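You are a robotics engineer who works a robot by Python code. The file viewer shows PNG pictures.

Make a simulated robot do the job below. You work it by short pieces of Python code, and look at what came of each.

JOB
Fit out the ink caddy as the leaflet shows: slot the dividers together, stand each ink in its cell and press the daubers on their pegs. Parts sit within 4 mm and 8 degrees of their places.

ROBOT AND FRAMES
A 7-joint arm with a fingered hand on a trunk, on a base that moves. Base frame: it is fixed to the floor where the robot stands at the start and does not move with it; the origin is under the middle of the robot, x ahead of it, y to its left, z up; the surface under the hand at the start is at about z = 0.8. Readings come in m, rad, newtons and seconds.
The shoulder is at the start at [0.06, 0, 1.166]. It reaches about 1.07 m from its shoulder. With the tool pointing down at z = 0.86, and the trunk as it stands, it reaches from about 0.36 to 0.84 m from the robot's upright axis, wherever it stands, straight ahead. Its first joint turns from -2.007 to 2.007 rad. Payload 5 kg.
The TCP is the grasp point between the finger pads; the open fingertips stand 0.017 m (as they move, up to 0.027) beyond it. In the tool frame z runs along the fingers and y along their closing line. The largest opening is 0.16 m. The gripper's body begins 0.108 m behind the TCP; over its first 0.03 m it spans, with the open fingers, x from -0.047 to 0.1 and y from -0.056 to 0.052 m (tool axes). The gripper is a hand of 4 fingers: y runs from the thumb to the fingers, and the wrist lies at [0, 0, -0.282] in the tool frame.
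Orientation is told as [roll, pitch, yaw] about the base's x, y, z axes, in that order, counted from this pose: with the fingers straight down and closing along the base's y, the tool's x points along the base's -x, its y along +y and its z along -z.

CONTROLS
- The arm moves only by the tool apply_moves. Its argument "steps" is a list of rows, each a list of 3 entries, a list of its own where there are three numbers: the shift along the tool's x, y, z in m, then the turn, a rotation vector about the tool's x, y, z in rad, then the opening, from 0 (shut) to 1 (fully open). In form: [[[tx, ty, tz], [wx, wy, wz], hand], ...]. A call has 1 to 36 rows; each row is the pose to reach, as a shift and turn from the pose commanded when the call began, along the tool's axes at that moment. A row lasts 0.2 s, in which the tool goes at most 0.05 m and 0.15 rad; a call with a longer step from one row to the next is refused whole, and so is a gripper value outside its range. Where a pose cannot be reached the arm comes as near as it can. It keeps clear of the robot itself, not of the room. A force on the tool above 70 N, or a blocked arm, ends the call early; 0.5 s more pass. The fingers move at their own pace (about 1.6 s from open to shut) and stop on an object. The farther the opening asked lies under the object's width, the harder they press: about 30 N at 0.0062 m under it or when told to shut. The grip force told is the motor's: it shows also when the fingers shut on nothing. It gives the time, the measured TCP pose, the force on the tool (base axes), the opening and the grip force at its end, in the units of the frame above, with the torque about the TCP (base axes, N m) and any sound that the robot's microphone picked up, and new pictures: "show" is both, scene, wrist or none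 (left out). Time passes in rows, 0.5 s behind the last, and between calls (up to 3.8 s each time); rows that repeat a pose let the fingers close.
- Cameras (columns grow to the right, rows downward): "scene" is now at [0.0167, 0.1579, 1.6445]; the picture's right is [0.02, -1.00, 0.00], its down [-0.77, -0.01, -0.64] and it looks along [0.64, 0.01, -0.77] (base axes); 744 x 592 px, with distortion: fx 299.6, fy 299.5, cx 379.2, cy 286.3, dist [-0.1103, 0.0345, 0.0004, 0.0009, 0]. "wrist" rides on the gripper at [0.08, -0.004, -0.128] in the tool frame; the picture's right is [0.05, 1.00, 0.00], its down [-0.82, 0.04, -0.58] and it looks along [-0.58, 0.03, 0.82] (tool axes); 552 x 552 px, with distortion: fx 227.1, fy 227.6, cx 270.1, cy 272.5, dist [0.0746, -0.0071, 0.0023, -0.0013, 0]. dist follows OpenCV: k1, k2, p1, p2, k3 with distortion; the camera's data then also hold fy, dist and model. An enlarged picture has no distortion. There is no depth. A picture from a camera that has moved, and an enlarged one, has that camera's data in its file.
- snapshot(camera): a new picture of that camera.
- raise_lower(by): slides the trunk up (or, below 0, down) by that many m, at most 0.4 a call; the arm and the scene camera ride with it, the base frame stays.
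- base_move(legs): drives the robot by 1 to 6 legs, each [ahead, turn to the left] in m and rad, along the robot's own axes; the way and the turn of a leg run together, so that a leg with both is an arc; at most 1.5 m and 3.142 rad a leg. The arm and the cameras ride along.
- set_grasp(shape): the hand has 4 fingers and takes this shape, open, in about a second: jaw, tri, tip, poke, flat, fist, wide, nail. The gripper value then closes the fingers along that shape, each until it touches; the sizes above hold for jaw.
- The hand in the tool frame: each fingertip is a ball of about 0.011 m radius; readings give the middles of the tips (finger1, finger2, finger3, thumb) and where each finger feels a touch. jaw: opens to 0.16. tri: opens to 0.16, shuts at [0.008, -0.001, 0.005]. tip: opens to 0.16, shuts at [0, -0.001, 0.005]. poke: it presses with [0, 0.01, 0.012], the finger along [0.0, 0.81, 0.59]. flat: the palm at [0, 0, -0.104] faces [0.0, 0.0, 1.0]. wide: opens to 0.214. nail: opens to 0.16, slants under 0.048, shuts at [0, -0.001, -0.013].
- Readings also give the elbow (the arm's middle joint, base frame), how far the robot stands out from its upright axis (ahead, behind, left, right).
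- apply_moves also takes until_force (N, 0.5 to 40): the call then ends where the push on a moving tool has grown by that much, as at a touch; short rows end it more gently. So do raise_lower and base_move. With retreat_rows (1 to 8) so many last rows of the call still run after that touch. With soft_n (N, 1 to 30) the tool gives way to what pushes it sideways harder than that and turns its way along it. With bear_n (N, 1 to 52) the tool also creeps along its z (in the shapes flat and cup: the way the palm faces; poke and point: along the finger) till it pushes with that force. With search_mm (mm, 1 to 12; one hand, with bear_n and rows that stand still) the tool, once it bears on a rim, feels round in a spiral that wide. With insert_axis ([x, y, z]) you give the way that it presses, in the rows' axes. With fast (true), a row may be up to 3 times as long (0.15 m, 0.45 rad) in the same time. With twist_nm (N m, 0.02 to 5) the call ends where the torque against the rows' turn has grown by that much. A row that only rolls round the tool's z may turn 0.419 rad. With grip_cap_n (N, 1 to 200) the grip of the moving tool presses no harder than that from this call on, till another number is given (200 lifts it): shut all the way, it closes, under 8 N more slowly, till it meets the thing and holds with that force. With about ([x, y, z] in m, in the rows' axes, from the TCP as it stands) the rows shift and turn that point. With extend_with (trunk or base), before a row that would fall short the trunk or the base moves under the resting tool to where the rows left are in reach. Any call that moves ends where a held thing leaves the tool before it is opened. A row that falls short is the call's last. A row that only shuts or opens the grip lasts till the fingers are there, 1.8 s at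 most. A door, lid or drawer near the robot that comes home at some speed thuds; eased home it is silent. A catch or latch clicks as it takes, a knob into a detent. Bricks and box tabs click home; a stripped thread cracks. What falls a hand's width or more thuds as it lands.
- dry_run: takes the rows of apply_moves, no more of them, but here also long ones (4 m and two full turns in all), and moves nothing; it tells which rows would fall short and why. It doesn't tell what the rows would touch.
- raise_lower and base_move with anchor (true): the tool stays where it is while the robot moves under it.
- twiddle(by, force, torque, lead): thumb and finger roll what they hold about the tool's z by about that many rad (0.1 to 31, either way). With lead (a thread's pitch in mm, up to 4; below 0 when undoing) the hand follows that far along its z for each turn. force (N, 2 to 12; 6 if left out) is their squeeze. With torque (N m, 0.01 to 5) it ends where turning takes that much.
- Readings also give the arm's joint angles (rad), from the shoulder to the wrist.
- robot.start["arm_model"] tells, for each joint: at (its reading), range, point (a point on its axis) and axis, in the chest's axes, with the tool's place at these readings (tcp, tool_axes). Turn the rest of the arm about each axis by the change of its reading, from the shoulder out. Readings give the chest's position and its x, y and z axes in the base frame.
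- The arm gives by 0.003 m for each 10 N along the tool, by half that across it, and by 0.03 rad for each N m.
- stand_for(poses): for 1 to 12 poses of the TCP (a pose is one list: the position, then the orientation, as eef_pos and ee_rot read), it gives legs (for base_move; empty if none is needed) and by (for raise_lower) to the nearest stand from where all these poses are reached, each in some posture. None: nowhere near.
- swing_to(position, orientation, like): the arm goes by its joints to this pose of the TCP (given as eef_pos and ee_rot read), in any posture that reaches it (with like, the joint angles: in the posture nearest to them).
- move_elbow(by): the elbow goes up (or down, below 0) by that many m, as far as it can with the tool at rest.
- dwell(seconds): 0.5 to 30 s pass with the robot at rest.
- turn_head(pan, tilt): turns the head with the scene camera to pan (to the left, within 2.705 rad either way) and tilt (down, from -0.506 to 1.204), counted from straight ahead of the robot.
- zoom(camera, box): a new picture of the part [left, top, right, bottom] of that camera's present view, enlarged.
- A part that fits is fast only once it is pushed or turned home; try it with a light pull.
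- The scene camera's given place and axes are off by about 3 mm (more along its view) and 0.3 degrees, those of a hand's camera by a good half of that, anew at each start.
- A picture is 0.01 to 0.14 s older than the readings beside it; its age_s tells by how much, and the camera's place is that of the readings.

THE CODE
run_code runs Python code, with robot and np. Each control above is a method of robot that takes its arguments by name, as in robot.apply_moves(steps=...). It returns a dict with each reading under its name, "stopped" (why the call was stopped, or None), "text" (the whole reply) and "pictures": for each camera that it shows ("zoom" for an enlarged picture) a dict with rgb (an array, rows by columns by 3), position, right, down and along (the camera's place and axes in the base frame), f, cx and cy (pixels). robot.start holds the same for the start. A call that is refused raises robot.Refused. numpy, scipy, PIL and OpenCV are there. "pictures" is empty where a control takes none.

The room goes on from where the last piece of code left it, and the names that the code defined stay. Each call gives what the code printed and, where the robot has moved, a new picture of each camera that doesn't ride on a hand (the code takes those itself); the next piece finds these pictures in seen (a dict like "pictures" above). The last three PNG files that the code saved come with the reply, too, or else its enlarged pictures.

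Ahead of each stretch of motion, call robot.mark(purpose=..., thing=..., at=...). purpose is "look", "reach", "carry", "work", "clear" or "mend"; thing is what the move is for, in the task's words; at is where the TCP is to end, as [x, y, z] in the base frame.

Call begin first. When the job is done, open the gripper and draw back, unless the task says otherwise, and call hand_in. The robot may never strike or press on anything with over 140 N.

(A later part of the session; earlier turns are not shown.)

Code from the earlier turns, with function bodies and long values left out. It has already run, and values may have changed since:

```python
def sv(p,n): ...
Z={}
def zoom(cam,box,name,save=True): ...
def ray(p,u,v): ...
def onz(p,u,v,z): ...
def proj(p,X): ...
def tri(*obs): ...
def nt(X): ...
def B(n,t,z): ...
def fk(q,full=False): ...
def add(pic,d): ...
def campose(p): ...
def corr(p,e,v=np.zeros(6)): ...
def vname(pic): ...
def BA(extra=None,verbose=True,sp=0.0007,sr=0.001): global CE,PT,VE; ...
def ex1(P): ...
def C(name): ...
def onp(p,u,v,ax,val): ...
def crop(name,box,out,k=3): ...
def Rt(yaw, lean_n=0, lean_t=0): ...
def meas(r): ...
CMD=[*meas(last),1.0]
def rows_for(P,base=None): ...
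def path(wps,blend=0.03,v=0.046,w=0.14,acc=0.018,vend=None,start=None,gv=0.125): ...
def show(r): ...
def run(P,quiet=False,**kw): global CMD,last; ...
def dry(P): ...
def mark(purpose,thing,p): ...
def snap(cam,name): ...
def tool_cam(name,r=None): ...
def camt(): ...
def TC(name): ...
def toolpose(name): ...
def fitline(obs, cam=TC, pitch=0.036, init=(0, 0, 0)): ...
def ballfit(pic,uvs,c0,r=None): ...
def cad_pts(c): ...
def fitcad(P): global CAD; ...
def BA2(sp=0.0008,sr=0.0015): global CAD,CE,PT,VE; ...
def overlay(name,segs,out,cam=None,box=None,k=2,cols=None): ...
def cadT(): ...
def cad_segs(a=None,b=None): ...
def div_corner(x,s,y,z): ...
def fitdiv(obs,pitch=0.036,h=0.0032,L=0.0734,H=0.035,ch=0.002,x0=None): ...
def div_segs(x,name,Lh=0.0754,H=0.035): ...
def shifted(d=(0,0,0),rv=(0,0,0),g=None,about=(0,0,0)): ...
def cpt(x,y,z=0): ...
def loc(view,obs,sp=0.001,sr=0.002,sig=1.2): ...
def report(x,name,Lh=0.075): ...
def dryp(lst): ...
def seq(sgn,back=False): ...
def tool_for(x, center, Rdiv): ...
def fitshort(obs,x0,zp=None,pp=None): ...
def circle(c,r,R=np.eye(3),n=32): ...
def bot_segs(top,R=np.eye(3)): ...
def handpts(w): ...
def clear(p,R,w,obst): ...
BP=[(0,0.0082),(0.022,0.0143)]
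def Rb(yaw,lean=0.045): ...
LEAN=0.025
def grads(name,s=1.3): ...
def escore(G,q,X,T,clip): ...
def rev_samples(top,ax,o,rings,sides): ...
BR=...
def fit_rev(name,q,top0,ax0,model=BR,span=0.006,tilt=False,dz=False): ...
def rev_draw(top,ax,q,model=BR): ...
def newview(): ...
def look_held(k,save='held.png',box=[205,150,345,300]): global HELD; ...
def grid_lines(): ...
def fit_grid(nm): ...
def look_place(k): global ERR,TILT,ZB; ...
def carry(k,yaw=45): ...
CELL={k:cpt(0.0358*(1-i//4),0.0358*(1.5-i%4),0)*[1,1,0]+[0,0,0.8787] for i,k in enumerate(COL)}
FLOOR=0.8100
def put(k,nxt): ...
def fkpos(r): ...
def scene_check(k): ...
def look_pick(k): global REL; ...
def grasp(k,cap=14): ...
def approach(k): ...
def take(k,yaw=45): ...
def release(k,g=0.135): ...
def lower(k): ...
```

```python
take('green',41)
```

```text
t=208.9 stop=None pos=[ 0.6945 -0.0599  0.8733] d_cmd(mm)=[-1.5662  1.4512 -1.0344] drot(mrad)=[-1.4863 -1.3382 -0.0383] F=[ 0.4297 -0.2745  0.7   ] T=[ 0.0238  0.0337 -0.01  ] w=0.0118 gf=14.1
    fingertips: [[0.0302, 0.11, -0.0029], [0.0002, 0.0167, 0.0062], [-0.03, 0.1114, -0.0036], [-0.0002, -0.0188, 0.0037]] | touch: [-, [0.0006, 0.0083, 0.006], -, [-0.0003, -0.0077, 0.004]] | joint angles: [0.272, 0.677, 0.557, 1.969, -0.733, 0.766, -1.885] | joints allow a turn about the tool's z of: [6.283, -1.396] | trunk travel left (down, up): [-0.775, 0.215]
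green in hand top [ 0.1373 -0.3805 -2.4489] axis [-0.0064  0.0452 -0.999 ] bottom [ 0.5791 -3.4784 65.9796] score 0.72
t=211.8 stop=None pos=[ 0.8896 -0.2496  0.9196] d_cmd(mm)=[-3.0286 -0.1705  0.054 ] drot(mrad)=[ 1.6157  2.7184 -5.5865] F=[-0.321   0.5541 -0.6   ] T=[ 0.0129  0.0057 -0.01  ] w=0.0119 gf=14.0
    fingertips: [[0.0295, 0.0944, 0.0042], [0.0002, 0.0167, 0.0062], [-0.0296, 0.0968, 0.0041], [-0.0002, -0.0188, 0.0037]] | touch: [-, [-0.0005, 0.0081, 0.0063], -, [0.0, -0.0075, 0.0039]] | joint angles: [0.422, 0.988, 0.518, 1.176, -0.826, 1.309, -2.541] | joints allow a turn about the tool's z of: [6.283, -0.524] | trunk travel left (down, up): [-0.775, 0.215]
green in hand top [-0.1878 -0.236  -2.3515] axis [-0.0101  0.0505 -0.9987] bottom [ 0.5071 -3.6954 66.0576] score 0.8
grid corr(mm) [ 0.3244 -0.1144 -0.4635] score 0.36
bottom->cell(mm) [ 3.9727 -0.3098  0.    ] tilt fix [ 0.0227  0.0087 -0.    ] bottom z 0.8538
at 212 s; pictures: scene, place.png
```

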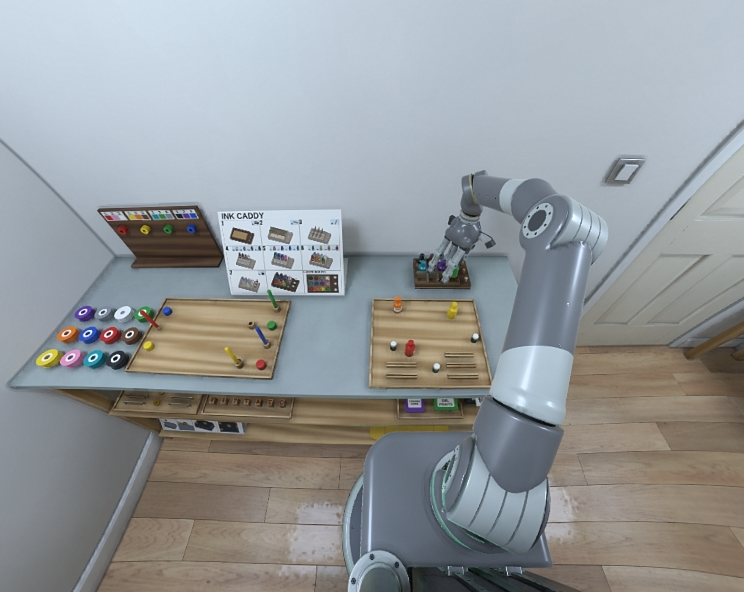

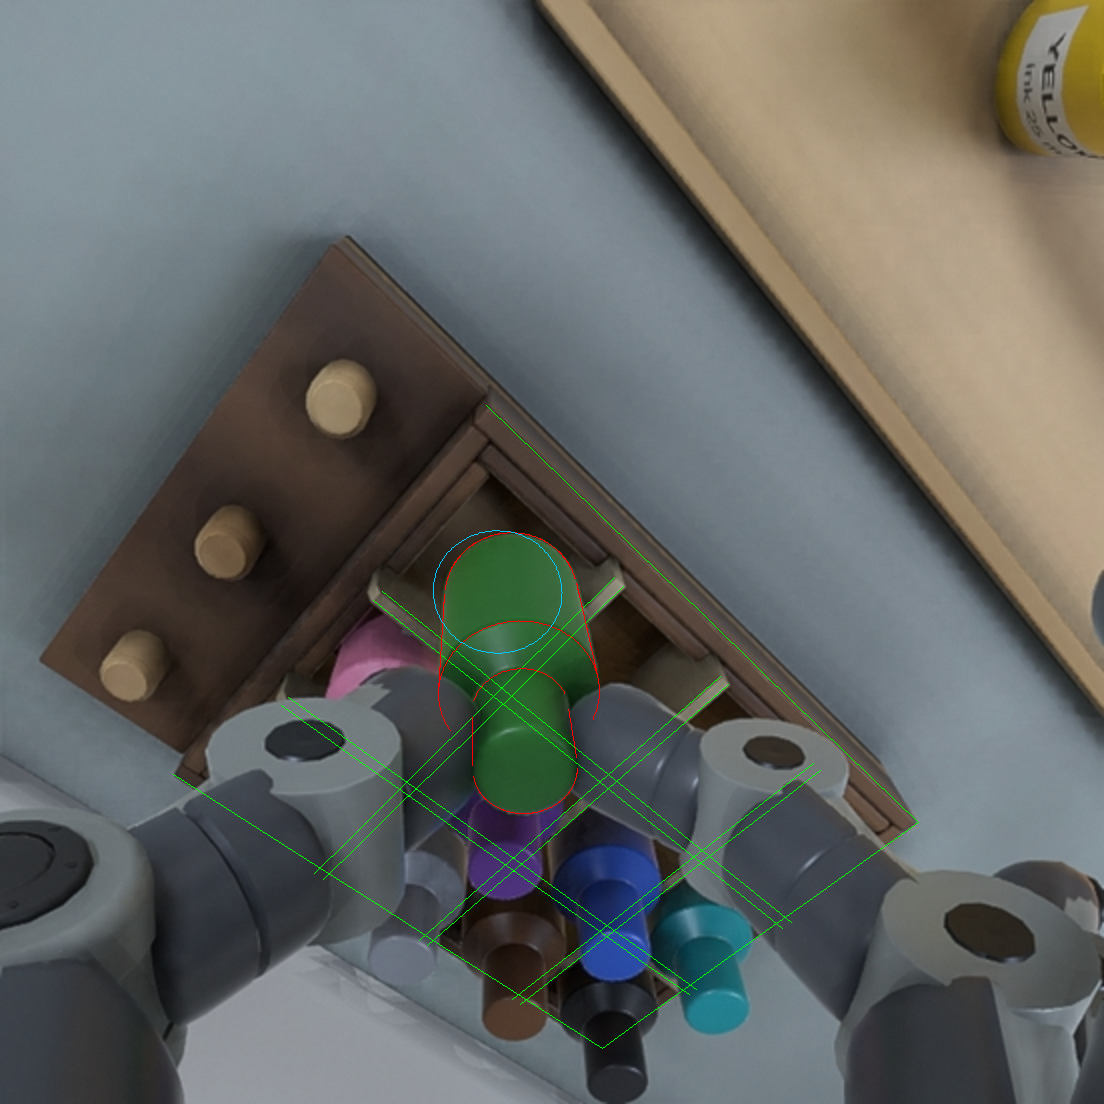

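```python
ERR=ERR*0.85
put('green','yellow')
```

```text
t=214.9 stop=stopped in row 13: the force on the tool changed by as much as was asked; the commanded pose now lies on the row's line, as far along as the tool got pos=[ 0.8942 -0.2481  0.8772] d_cmd(mm)=[0. 0. 0.] drot(mrad)=[0. 0. 0.] F=[-0.3158  0.0156 -0.7   ] T=[0.0497 0.045  0.02  ] w=0.0119 gf=14.4
    fingertips: [[0.0295, 0.0944, 0.0042], [0.0002, 0.0167, 0.0062], [-0.0296, 0.0968, 0.0041], [-0.0002, -0.0188, 0.0037]] | touch: [-, [-0.0003, 0.0081, 0.0061], -, [0.0004, -0.0082, 0.0045]] | joint angles: [0.408, 1.058, 0.503, 1.159, -0.826, 1.246, -2.513] | joints allow a turn about the tool's z of: [6.283, -0.524] | trunk travel left (down, up): [-0.775, 0.215] | stopped in row 13: the force on the tool changed by as much as was asked; the commanded pose now lies on the row's line, as far along as the tool got
cap top z 0.8791
released 0.0203 0.1 None
scene check yellow [ 0.3302 -0.374   0.    ] 0.93
t=218.8 stop=None pos=[ 0.7442 -0.2349  0.8736] d_cmd(mm)=[-1.2187 -1.4527 -1.5002] drot(mrad)=[-1.4119 -2.8296  1.6003] F=[-0.4867  0.4039 -0.2   ] T=[-0.0316  0.0016  0.02  ] w=0.0271 gf=0.1
    fingertips: [[0.0302, 0.1251, -0.0148], [-0.0006, 0.0242, 0.006], [-0.0298, 0.1231, -0.0119], [-0.0001, -0.0268, 0.0039]] | joint angles: [0.567, 0.757, 0.538, 1.801, -0.75, 0.873, -2.342] | joints allow a turn about the tool's z of: [6.283, -0.873] | trunk travel left (down, up): [-0.775, 0.215]
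yellow seen-map(mm) [ 2.1915 -0.4302  0.    ] score 0.88 rel [0.587  2.9017 1.013 ]
at 219 s; pictures: scene, pick.png, s_c.png
```

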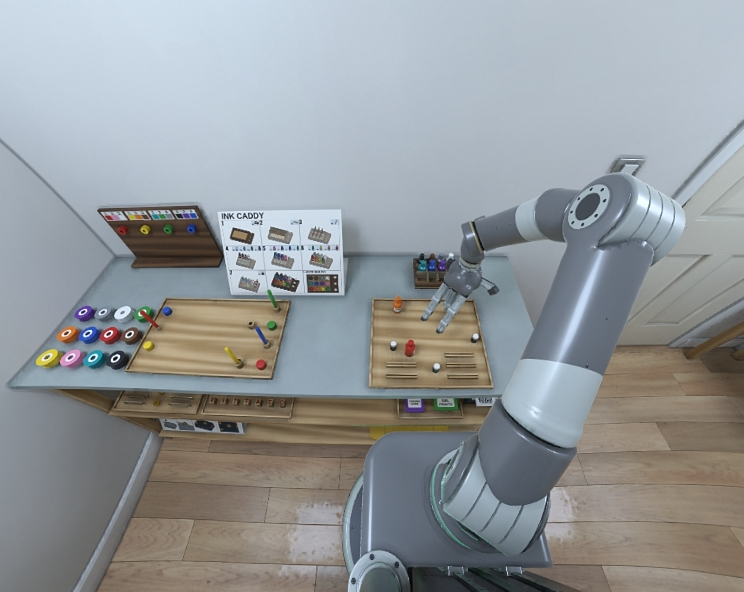

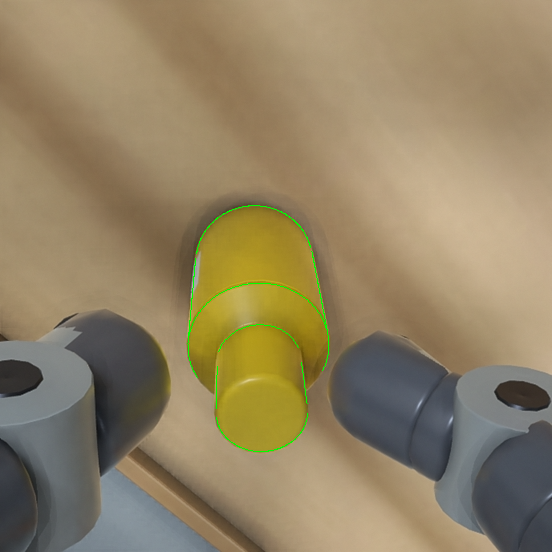

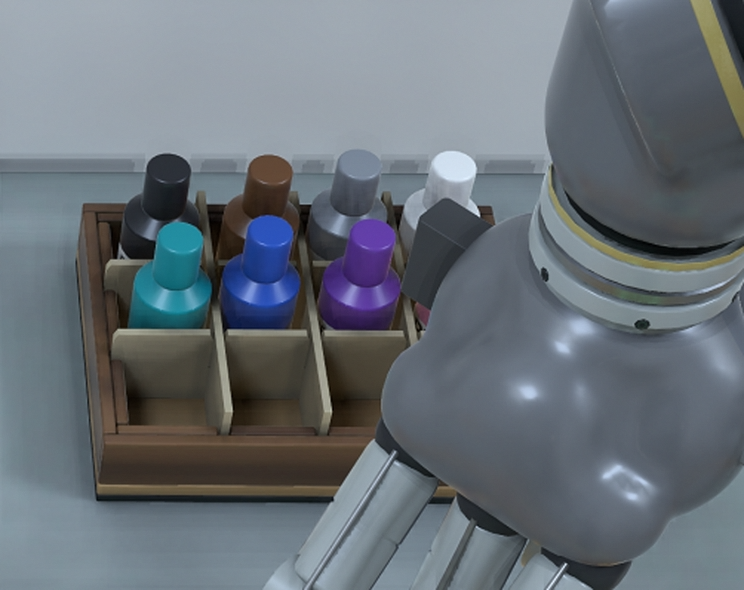

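```python
take('yellow')
```

```text
t=220.5 stop=None pos=[ 0.7453 -0.2325  0.8743] d_cmd(mm)=[-0.6767 -2.0038 -0.8002] drot(mrad)=[-1.4119 -2.8296  1.6003] F=[-0.1139  0.2589  0.5   ] T=[-0.0109 -0.028  -0.02  ] w=0.0131 gf=14.5
    fingertips: [[0.0298, 0.1092, -0.0032], [-0.0002, 0.0163, 0.0063], [-0.0301, 0.1062, -0.0012], [0.0003, -0.0186, 0.004]] | touch: [-, [0.0005, 0.0085, 0.0062], -, [-0.0003, -0.0092, 0.004]] | joint angles: [0.562, 0.756, 0.539, 1.805, -0.75, 0.869, -2.335] | joints allow a turn about the tool's z of: [6.283, -0.873] | trunk travel left (down, up): [-0.775, 0.215]
yellow in hand top [-0.5923 -0.5342 -1.9752] axis [-0.0087  0.043  -0.999 ] bottom [ 0.0035 -3.4801 66.4588] score 0.82
t=222.8 stop=None pos=[ 0.8898 -0.2153  0.919 ] d_cmd(mm)=[-2.1235 -1.2157 -1.0251] drot(mrad)=[-1.4119 -2.8296  1.6003] F=[-0.3314 -0.3003  0.    ] T=[-0.0409  0.0052  0.    ] w=0.0131 gf=14.2
    fingertips: [[0.0296, 0.095, 0.0049], [-0.0002, 0.0163, 0.0063], [-0.0299, 0.0938, 0.0044], [0.0003, -0.0186, 0.004]] | touch: [-, [-0.0004, 0.0079, 0.0064], -, [0.0, -0.009, 0.0033]] | joint angles: [0.375, 0.976, 0.517, 1.201, -0.82, 1.292, -2.557] | joints allow a turn about the tool's z of: [6.283, -0.524] | trunk travel left (down, up): [-0.775, 0.215]
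yellow in hand top [-0.3574 -0.5753 -1.9675] axis [-0.0086  0.0464 -0.9989] bottom [ 0.2288 -3.7527 66.4562] score 0.84
grid corr(mm) [ 0.1718 -0.6509 -0.7726] score 0.45
bottom->cell(mm) [3.0767 0.7793 0.    ] tilt fix [ 0.0215  0.0117 -0.    ] bottom z 0.8524
at 223 s; pictures: scene, place.png
```

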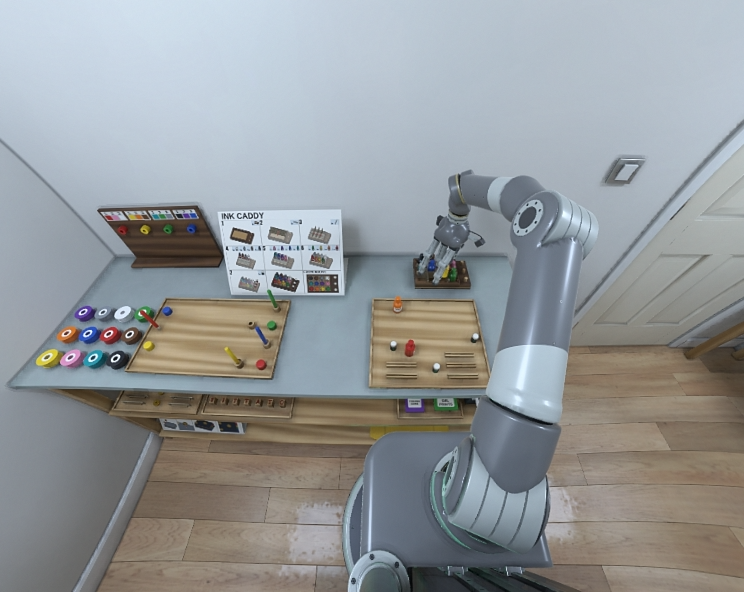

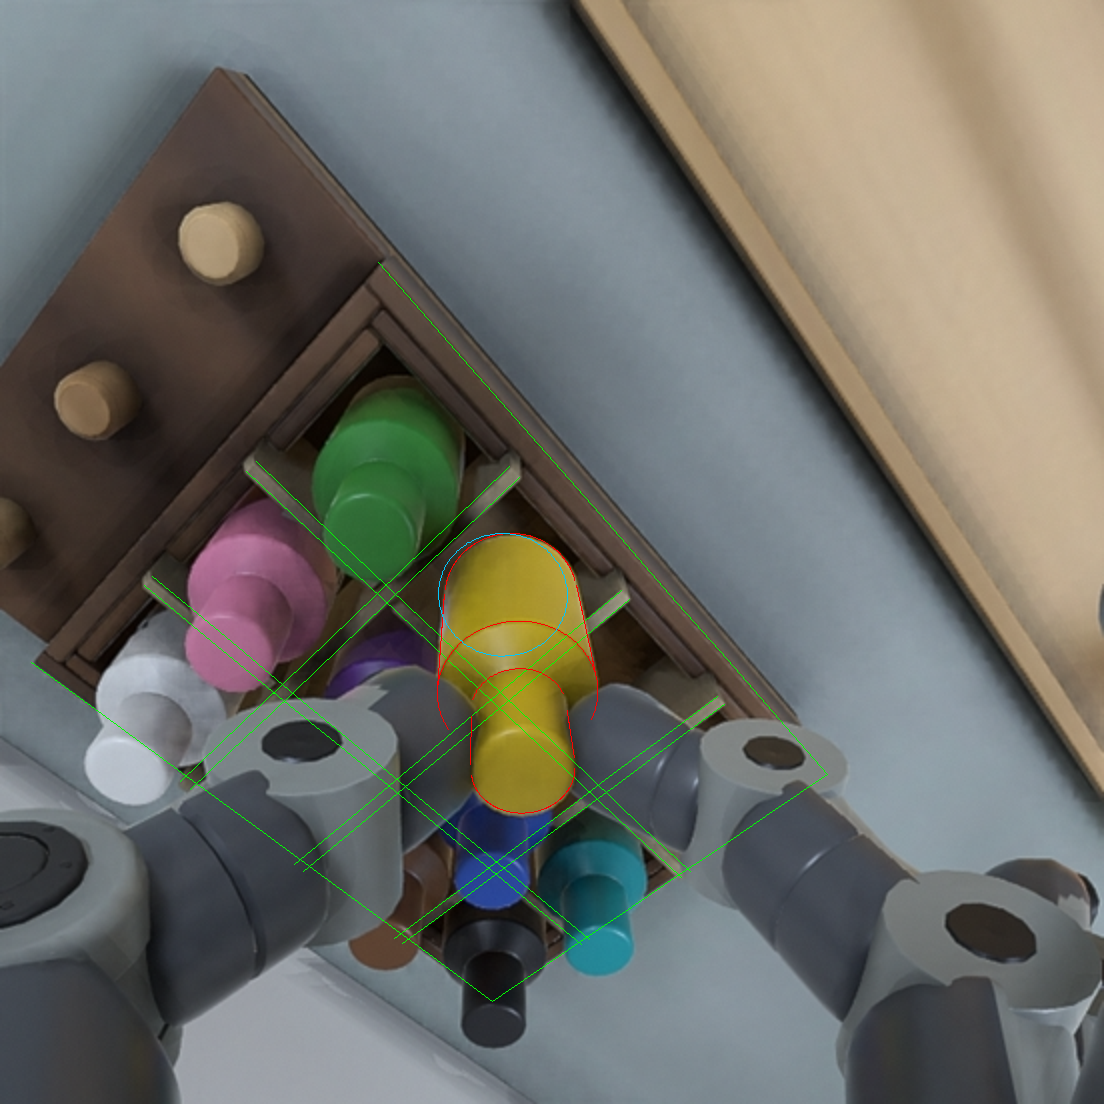

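```python
ERR=ERR*0.85; OFF=np.array([0.0015,0.0,0.0003])
put('yellow','orange')
```

```text
t=226.2 stop=stopped in row 14: the force on the tool changed by as much as was asked; the commanded pose now lies on the row's line, as far along as the tool got pos=[ 0.8956 -0.2158  0.8775] d_cmd(mm)=[0. 0. 0.] drot(mrad)=[0. 0. 0.] F=[0.3056 1.0614 1.8   ] T=[ 0.028  -0.0109 -0.01  ] w=0.0132 gf=14.2
    fingertips: [[0.0296, 0.095, 0.0049], [-0.0002, 0.0163, 0.0063], [-0.0299, 0.0938, 0.0044], [0.0003, -0.0186, 0.004]] | touch: [-, [0.0002, 0.0076, 0.0052], -, [0.0, -0.0092, 0.0038]] | joint angles: [0.36, 1.049, 0.501, 1.176, -0.824, 1.232, -2.531] | joints allow a turn about the tool's z of: [6.283, -0.524] | trunk travel left (down, up): [-0.775, 0.215] | stopped in row 14: the force on the tool changed by as much as was asked; the commanded pose now lies on the row's line, as far along as the tool got
cap top z 0.8792
released 0.0196 0.0 None
scene check orange [ 0.4364 -0.545   0.    ] 0.94
t=230.0 stop=None pos=[ 0.7653 -0.0498  0.8741] d_cmd(mm)=[-1.4209  0.452  -0.7866] drot(mrad)=[-4.2431  1.4129  0.6058] F=[ 1.1546 -0.3419  0.1   ] T=[-0.0388 -0.0171  0.    ] w=0.0281 gf=0.0
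    fingertips: [[0.0302, 0.1243, -0.0147], [0.0, 0.0251, 0.0059], [-0.03, 0.1244, -0.0147], [0.0001, -0.027, 0.0042]] | joint angles: [0.213, 0.803, 0.534, 1.71, -0.759, 0.923, -2.04] | joints allow a turn about the tool's z of: [6.283, -1.047] | trunk travel left (down, up): [-0.775, 0.215]
orange seen-map(mm) [-0.0499 -0.7386  0.    ] score 0.86 rel [ 0.4835 -1.2969  1.3595]
at 230 s; pictures: scene, pick.png, s_c.png
```

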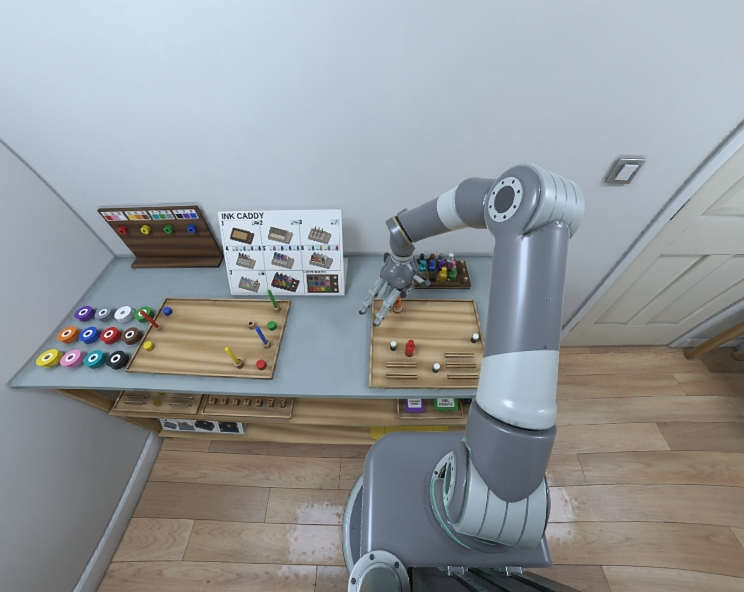

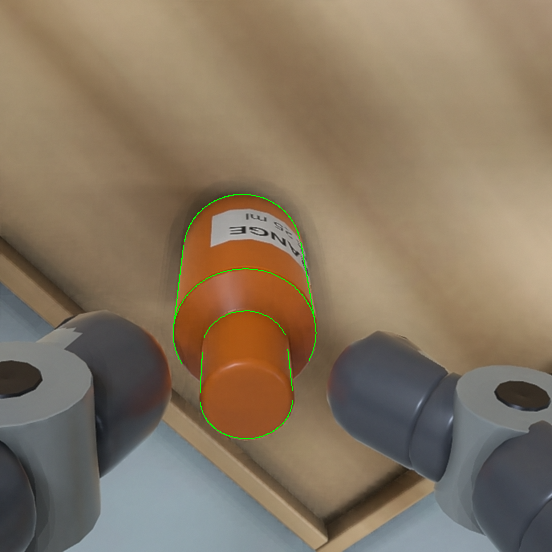

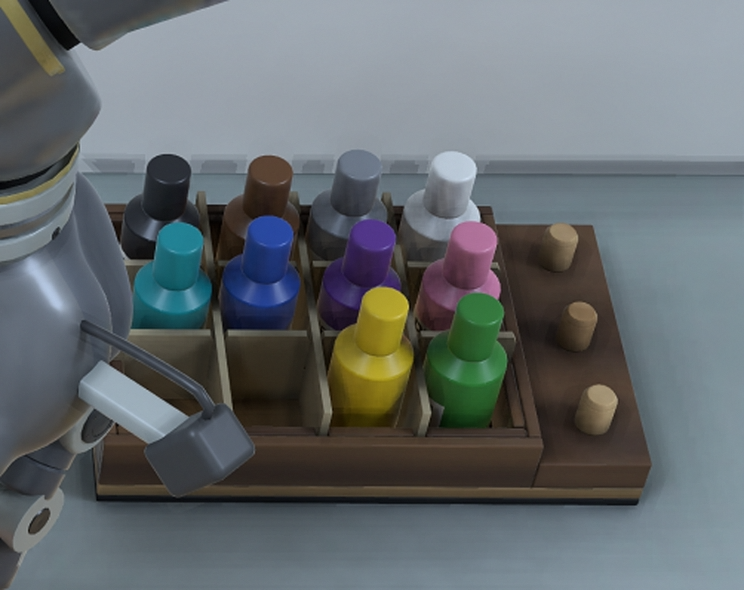

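```python
def carry(k,yaw=45):
    Rk=Rb(np.radians(yaw),LEAN); p0=CMD[0].copy(); R1=CMD[1].copy()
    h=np.r_[CELL[k][:2],0.8535]-Rk@(HELD[0]-HELD[1]*0.0685)+[0.0018,0,0]
    mark('carry',k+' ink',h-[0,0,0.0435])
    P=path([(p0+[0,0,0.015],R1,0,0.018),(np.r_[p0[:2],0.972],R1,0),(np.r_[h[:2],0.972],Rk,0),(h,Rk,0,0.03)],blend=0.026,w=0.145)
    r=run(P); look_place(k)
take('orange')
```

```text
t=231.6 stop=None pos=[ 0.7667 -0.052   0.8732] d_cmd(mm)=[-0.4911 -0.4104 -1.6866] drot(mrad)=[-4.2431  1.4129  0.6058] F=[-0.2745 -0.4297  0.4   ] T=[ 0.0259  0.0114 -0.02  ] w=0.0132 gf=14.0
    fingertips: [[0.0301, 0.1111, -0.0041], [-0.0001, 0.0165, 0.0063], [-0.0298, 0.1114, -0.004], [-0.0002, -0.0188, 0.0044]] | touch: [-, [-0.0001, 0.0079, 0.0059], -, [0.0002, -0.0088, 0.0043]] | joint angles: [0.216, 0.805, 0.534, 1.709, -0.759, 0.922, -2.044] | joints allow a turn about the tool's z of: [6.283, -1.047] | trunk travel left (down, up): [-0.775, 0.215]
orange in hand top [-0.9663 -0.89   -1.4187] axis [-0.0056  0.0224 -0.9997] bottom [-0.5847 -2.4265 67.063 ] score 0.81
t=234.1 stop=None pos=[ 0.8917 -0.182   0.9192] d_cmd(mm)=[-2.0872 -2.4727 -1.4027] drot(mrad)=[-4.2416  1.4172 -1.3942] F=[-0.8336 -0.2122 -1.2   ] T=[ 0.0259  0.0114 -0.02  ] w=0.0132 gf=13.7
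    fingertips: [[0.0299, 0.098, 0.0041], [-0.0001, 0.0165, 0.0063], [-0.0293, 0.0942, 0.0038], [-0.0002, -0.0188, 0.0044]] | touch: [-, [0.0013, 0.0079, 0.0061], -, [-0.0003, -0.0095, 0.0037]] | joint angles: [0.314, 0.972, 0.496, 1.199, -0.803, 1.29, -2.515] | joints allow a turn about the tool's z of: [6.283, -0.524] | trunk travel left (down, up): [-0.775, 0.215]
orange in hand top [-0.6998 -0.4967 -2.0034] axis [-0.0065  0.028  -0.9996] bottom [-0.254  -2.4146 66.4683] score 0.84
grid corr(mm) [-0.3567 -0.3867 -0.9423] score 0.5
bottom->cell(mm) [1.6779 2.2548 0.    ] tilt fix [ 0.0089 -0.0055  0.    ] bottom z 0.8525
at 234 s; pictures: scene, place.png
```

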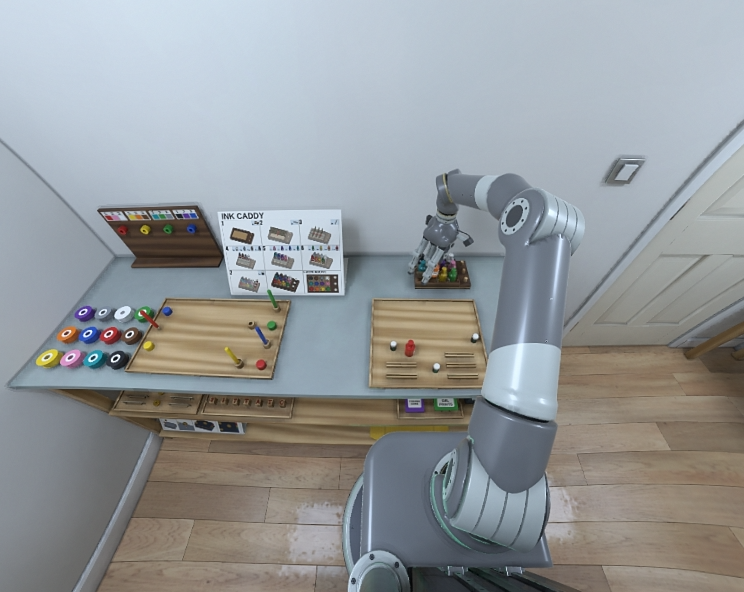

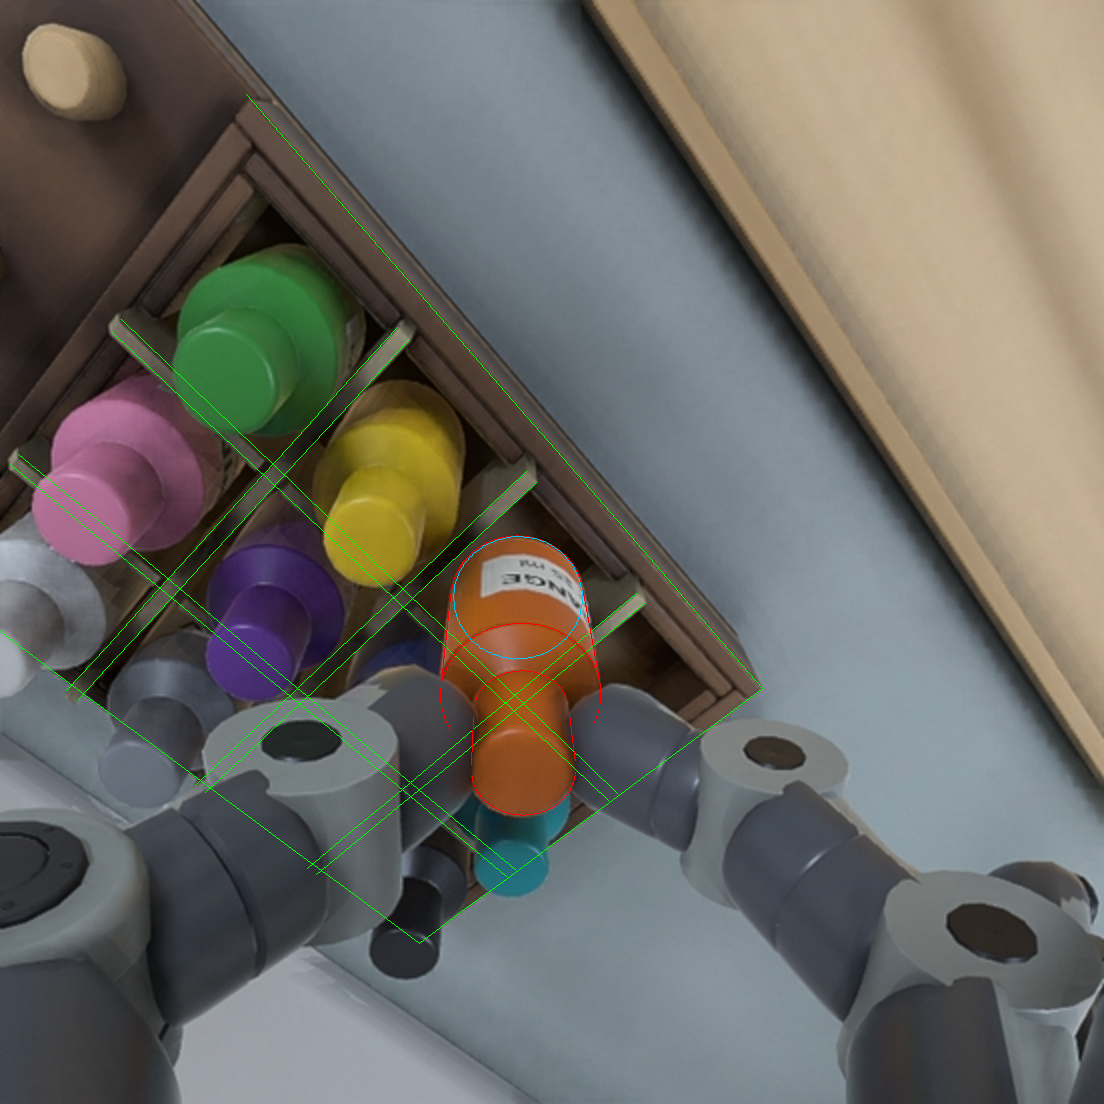

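```python
ERR=ERR*0.85; OFF=np.array([0.0015,-0.0005,0.0003])
put('orange','red')
```

```text
t=237.6 stop=stopped in row 14: the force on the tool changed by as much as was asked; the commanded pose now lies on the row's line, as far along as the tool got pos=[ 0.8948 -0.177   0.8767] d_cmd(mm)=[0. 0. 0.] drot(mrad)=[0. 0. 0.] F=[-0.0311 -0.6317  2.    ] T=[-0.0036 -0.0093  0.01  ] w=0.0132 gf=13.9
    fingertips: [[0.0299, 0.098, 0.0041], [-0.0001, 0.0165, 0.0063], [-0.0293, 0.0942, 0.0038], [-0.0002, -0.0188, 0.0044]] | touch: [-, [0.0001, 0.008, 0.0064], -, [0.0011, -0.0095, 0.0036]] | joint angles: [0.298, 1.038, 0.482, 1.189, -0.803, 1.223, -2.477] | joints allow a turn about the tool's z of: [6.283, -0.524] | trunk travel left (down, up): [-0.776, 0.214] | stopped in row 14: the force on the tool changed by as much as was asked; the commanded pose now lies on the row's line, as far along as the tool got
cap top z 0.8789
released 0.0211 0.0 None
scene check red [-0.0772 -0.1782  0.    ] 0.91
t=242.2 stop=None pos=[ 0.6047 -0.085   0.8751] d_cmd(mm)=[-1.2305 -0.3026  0.2682] drot(mrad)=[ 2.1228  2.1198 -1.3982] F=[-0.4297  0.2745  0.2   ] T=[0.0259 0.0114 0.03  ] w=0.0265 gf=0.0
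    fingertips: [[0.0301, 0.1245, -0.0155], [-0.0004, 0.0236, 0.0074], [-0.0308, 0.1242, -0.0146], [-0.0005, -0.0262, 0.0035]] | joint angles: [0.326, 0.515, 0.545, 2.257, -0.651, 0.585, -1.895] | joints allow a turn about the tool's z of: [6.283, -1.396] | trunk travel left (down, up): [-0.776, 0.214]
red seen-map(mm) [-0.2    -0.2104  0.    ] score 0.85 rel [ 1.3521  1.4546 -1.4511]
at 242 s; pictures: scene, pick.png, s_c.png
```

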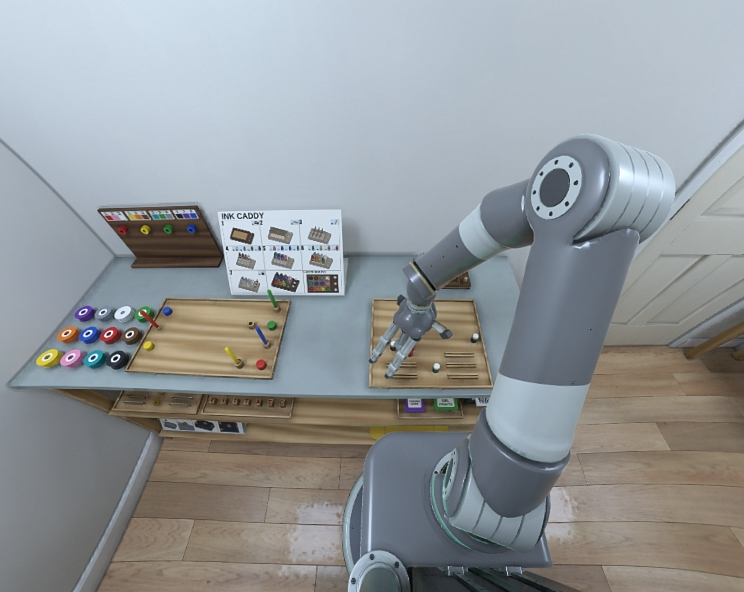

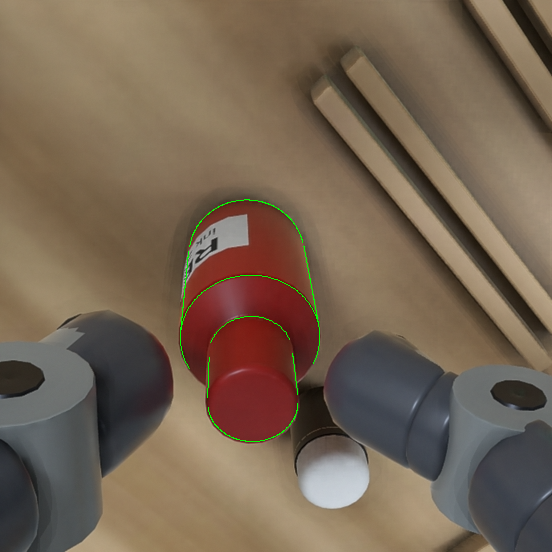

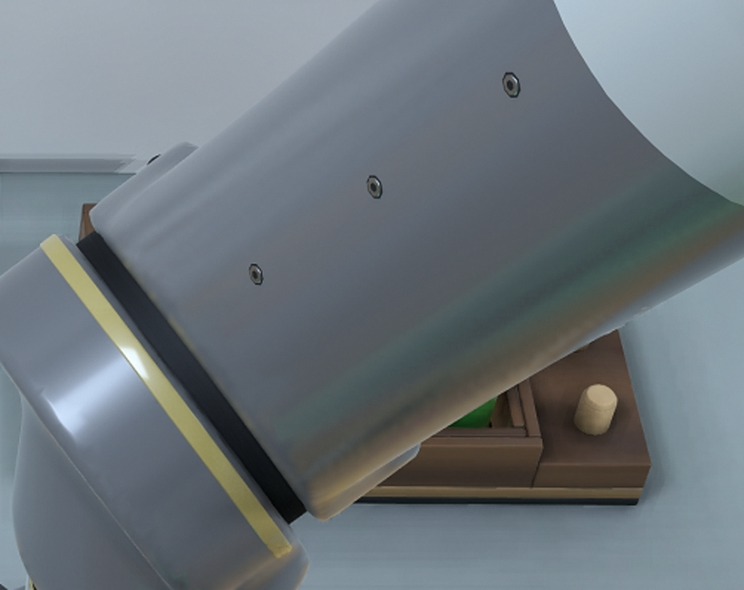

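```python
take('red')
```

```text
t=243.9 stop=None pos=[ 0.6064 -0.0838  0.8728] d_cmd(mm)=[-0.9411 -0.5717  0.0339] drot(mrad)=[ 2.1228  2.1198 -1.3982] F=[-0.3935  0.3677  0.2   ] T=[ 0.0093 -0.0036 -0.02  ] w=0.0112 gf=14.2
    fingertips: [[0.0298, 0.1081, -0.0025], [-0.0001, 0.015, 0.0055], [-0.0299, 0.1092, -0.0025], [-0.0003, -0.0186, 0.0035]] | touch: [-, [0.0007, 0.0073, 0.0058], -, [0.0008, -0.0089, 0.0039]] | joint angles: [0.316, 0.524, 0.538, 2.251, -0.656, 0.579, -1.885] | joints allow a turn about the tool's z of: [6.283, -1.396] | trunk travel left (down, up): [-0.776, 0.214]
red in hand top [ 0.5488 -1.1175 -1.8203] axis [-0.0068  0.0403 -0.9992] bottom [ 1.0168 -3.8758 66.6226] score 0.81
t=247.0 stop=None pos=[ 0.8914 -0.1412  0.92  ] d_cmd(mm)=[-2.2734  0.3594 -0.1987] drot(mrad)=[ 2.1228  2.1198 -1.3982] F=[-0.1501  0.1657  0.    ] T=[ 0.0016  0.0316 -0.01  ] w=0.0112 gf=13.5
    fingertips: [[0.0302, 0.0942, 0.0043], [-0.0001, 0.015, 0.0055], [-0.0306, 0.0951, 0.0042], [-0.0003, -0.0186, 0.0035]] | touch: [-, [0.0008, 0.0072, 0.0059], -, [0.0012, -0.0093, 0.0033]] | joint angles: [0.26, 0.97, 0.499, 1.203, -0.796, 1.288, -2.459] | joints allow a turn about the tool's z of: [6.283, -0.524] | trunk travel left (down, up): [-0.776, 0.214]
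red in hand top [ 0.7196 -1.1056 -2.4654] axis [-0.0078  0.0494 -0.9987] bottom [ 1.2541 -4.4879 65.9489] score 0.84
grid corr(mm) [ 0.7671 -0.1934 -0.6098] score 0.51
bottom->cell(mm) [1.1223 0.0034 0.    ] tilt fix [ 0.0181  0.01   -0.    ] bottom z 0.8538
at 247 s; pictures: scene, place.png
```

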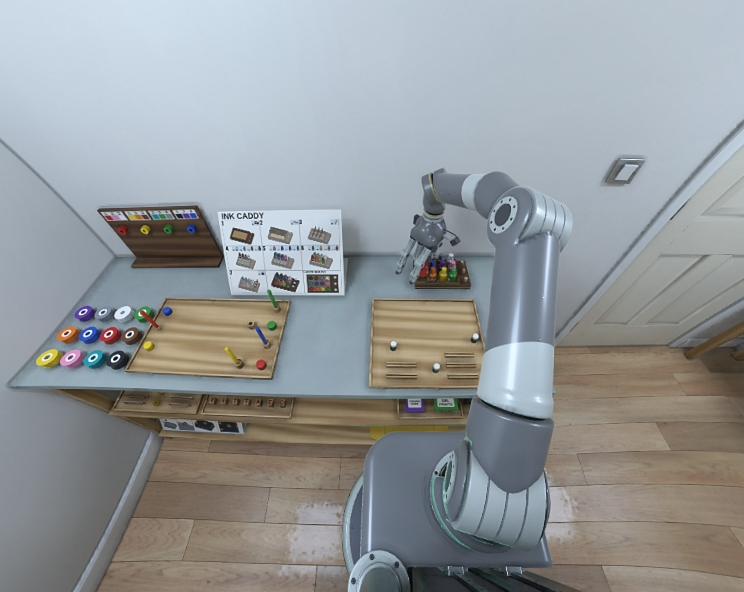

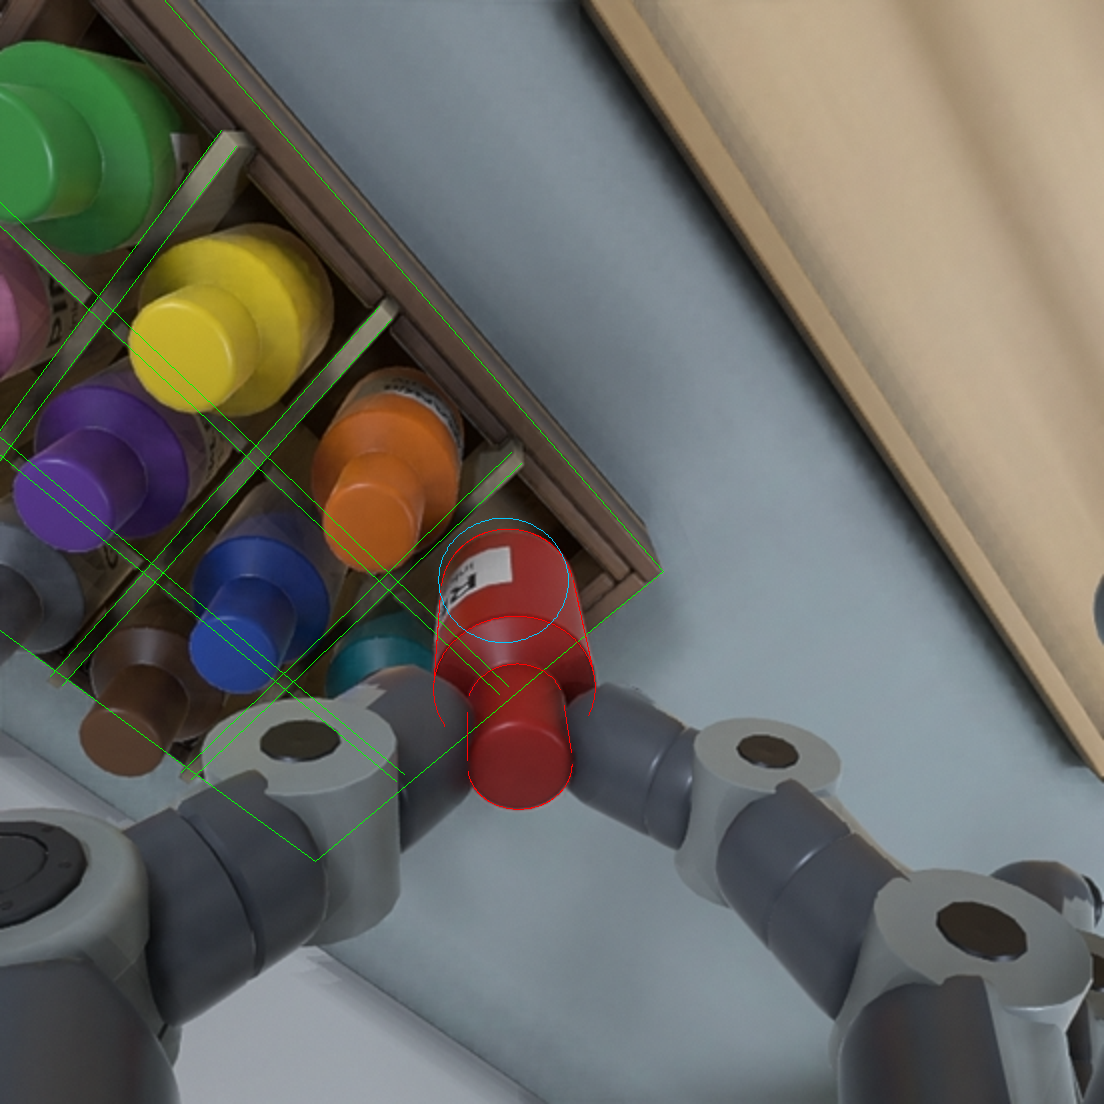

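```python
ok=lower('red')
if ok: release('red')
zoom('scene',[405,240,480,296],'s_c')
zoom('scene',[365,290,500,395],'s_t')
print(ok)
print(BR,BP,CELL)
```

```text
t=250.2 stop=stopped in row 14: the force on the tool changed by as much as was asked; the commanded pose now lies on the row's line, as far along as the tool got pos=[ 0.8943 -0.1416  0.8768] d_cmd(mm)=[0. 0. 0.] drot(mrad)=[0. 0. 0.] F=[ 0.321  -0.5541  2.    ] T=[ 0.0186 -0.0073  0.01  ] w=0.0112 gf=14.2
    fingertips: [[0.0302, 0.0942, 0.0043], [-0.0001, 0.015, 0.0055], [-0.0306, 0.0951, 0.0042], [-0.0003, -0.0186, 0.0035]] | touch: [-, [0.0013, 0.007, 0.0063], -, [0.0012, -0.0089, 0.0039]] | joint angles: [0.251, 1.038, 0.485, 1.192, -0.798, 1.218, -2.428] | joints allow a turn about the tool's z of: [6.283, -0.698] | trunk travel left (down, up): [-0.776, 0.214] | stopped in row 14: the force on the tool changed by as much as was asked; the commanded pose now lies on the row's line, as far along as the tool got
cap top z 0.8792
released 0.0212 0.1 None
True
([(0.0004, 0.0081, 1.6, 4.68, 30), (0.019, 0.0083, -1.2, 1.2, 12), (0.0248, 0.0142, -2.0, 2.0, 36), (0.0682, 0.0141, -1.35, 1.35, 36)], [(0.026, 0.067, 0.0142, 22), (0.002, 0.017, 0.0082, 8)]) [(0, 0.0082), (0.022, 0.0143)] {'black': array([ 0.9643, -0.1433,  0.8787]), 'brown': array([ 0.9645, -0.1791,  0.8787]), 'grey': array([ 0.9648, -0.2149,  0.8787]), 'white': array([ 0.965 , -0.2507,  0.8787]), 'teal': array([ 0.9285, -0.1436,  0.8787]), 'blue': array([ 0.9287, -0.1794,  0.8787]), 'purple': array([ 0.929 , -0.2152,  0.8787]), 'pink': array([ 0.9292, -0.251 ,  0.8787]), 'red': array([ 0.8927, -0.1438,  0.8787]), 'orange': array([ 0.8929, -0.1796,  0.8787]), 'yellow': array([ 0.8932, -0.2154,  0.8787]), 'green': array([ 0.8934, -0.2512,  0.8787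])}
at 252 s; pictures: scene, s_c.png, s_t.png
```

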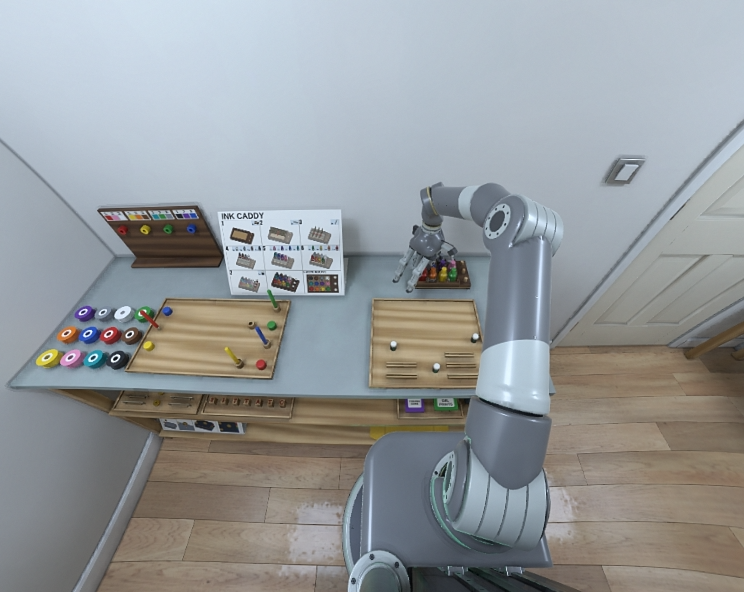

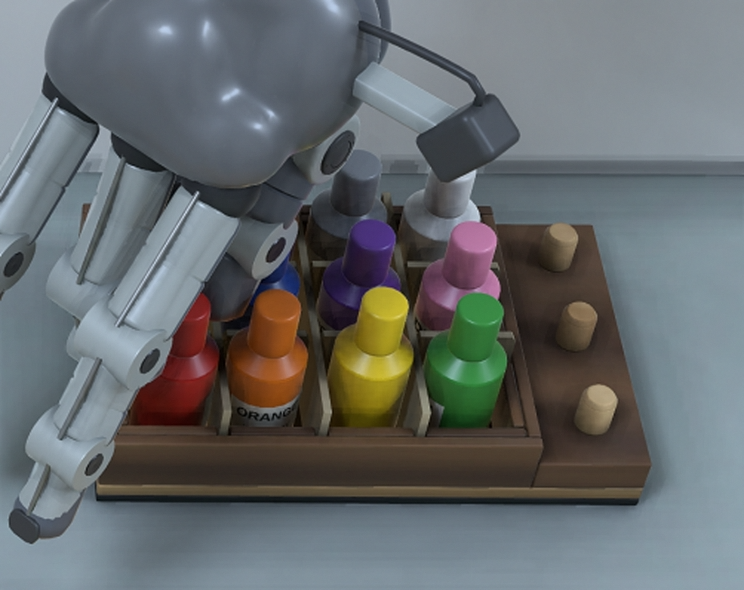

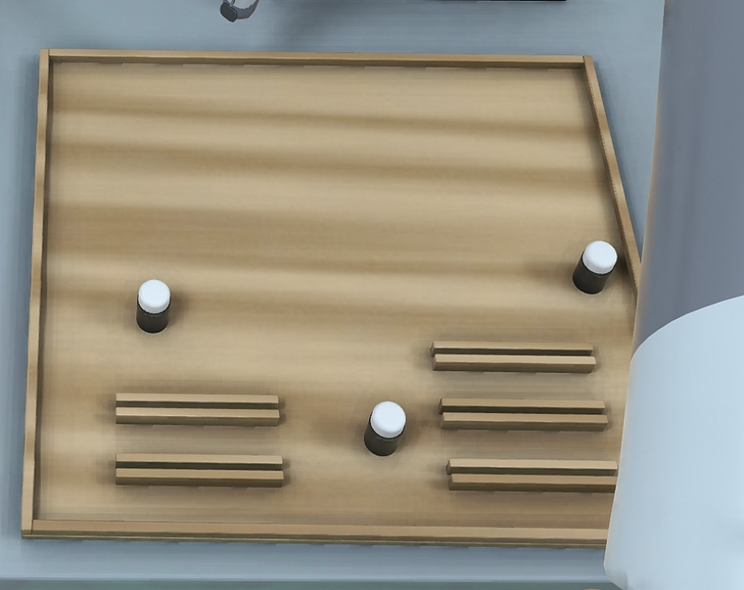

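```python
zoom('scene',[222,262,348,300],'s_l')
zoom('scene',[381,334,405,358],'s_dA')
zoom('scene',[424,355,448,379],'s_dB',save=False)
zoom('scene',[461,326,485,350],'s_dC',save=False)
from PIL import Image
im=[Image.fromarray(Z[k]['rgb']) for k in ('s_dA','s_dB','s_dC')]
print([i.size for i in im])
W=Image.new('RGB',(sum(i.size[0] for i in im),im[0].size[1]))
x=0
for i in im: W.paste(i,(x,0)); x+=i.size[0]
W.save('d3.png')
print(PT, VE.keys())
```

```text
[(744, 590), (744, 590), (744, 590)]
{'L1l': array([0.5264, 0.0151, 0.8424]), 'L1r': array([ 0.5265, -0.1322,  0.8423]), 'L2l': array([0.5613, 0.0152, 0.8423]), 'L2r': array([ 0.5613, -0.1322,  0.8423]), 'S1l': array([ 0.5264, -0.1814,  0.8424]), 'S1r': array([ 0.5263, -0.2953,  0.8425]), 'S2l': array([ 0.5613, -0.1816,  0.8424]), 'S2r': array([ 0.5612, -0.2953,  0.8424]), 'S3l': array([ 0.5962, -0.1817,  0.8423]), 'S3r': array([ 0.5961, -0.2954,  0.8424]), 'a0': array([0.5264, 0.0148, 0.8424]), 'a1': array([ 0.5265, -0.0195,  0.8423]), 'a5': array([ 0.5265, -0.0915,  0.8424]), 'a6': array([ 0.5263, -0.0979,  0.8424]), 'a7': array([ 0.5266, -0.132 ,  0.8424]), 'b0': array([0.5613, 0.0146, 0.8424]), 'b1': array([ 0.5617, -0.0196,  0.8424]), 'b5': array([ 0.5613, -0.091 ,  0.8424]), 'b6': array([ 0.5612, -0.0975,  0.8424]), 'b7': array([ 0.5613, -0.1316,  0.8424]), 'black': array([ 0.6414, -0.1829,  0.876 ]), 'blue': array([ 0.6964, -0.1412,  0.8762]), 'brown': array([ 0.7715, -0.1055,  0.8761]), 'green': array([ 0.6934, -0.0613,  0.8761]), 'grey': array([0.6149, 0.0068, 0.8761]), 'orange': array([ 0.7652, -0.0503,  0.8761]), 'pink': array([ 0.6295, -0.2495,  0.8759]), 'purple': array([ 0.7303, -0.1659,  0.876 ]), 'red': array([ 0.6044, -0.0842,  0.876 ]), 'teal': array([ 0.7694, -0.0024,  0.876 ]), 'white': array([ 0.6811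, -0.    ,  0.8762]), 'yellow': array([ 0.7444, -0.2324,  0.8761]), 'cFL': array([ 0.8666, -0.1176,  0.8344]), 'cBL': array([ 0.99  , -0.1167,  0.8344]), 'cBR': array([ 0.9911, -0.2769,  0.8344]), 'cFR': array([ 0.8677, -0.2778,  0.8344]), 'gLF': array([ 0.9104, -0.1222,  0.8344]), 'gLB': array([ 0.9463, -0.1219,  0.8344]), 'gRB': array([ 0.9473, -0.2724,  0.8344]), 'gRF': array([ 0.9114, -0.2726,  0.8344]), 'pF': array([ 0.8875, -0.3014,  0.8401]), 'pM': array([ 0.9296, -0.3012,  0.8401]), 'pB': array([ 0.9716, -0.3009,  0.8401])} dict_keys(['s0', 's1', 's19', 's21', 's5', 'w0', 'w1', 'w11', 'w18', 'w19', 'w2', 'w21', 'w3', 'w5', 'w6', 'w25', 'w27', 'w29', 'w31', 'w32', 'w33', 'w43', 'w47', 'w48', 'w51', 'w54', 'w57', 'w60', 'w63', 'w66', 'w69', 'w72', 'w75', 'w78'])
at 252 s; pictures: s_l.png, s_dA.png
```

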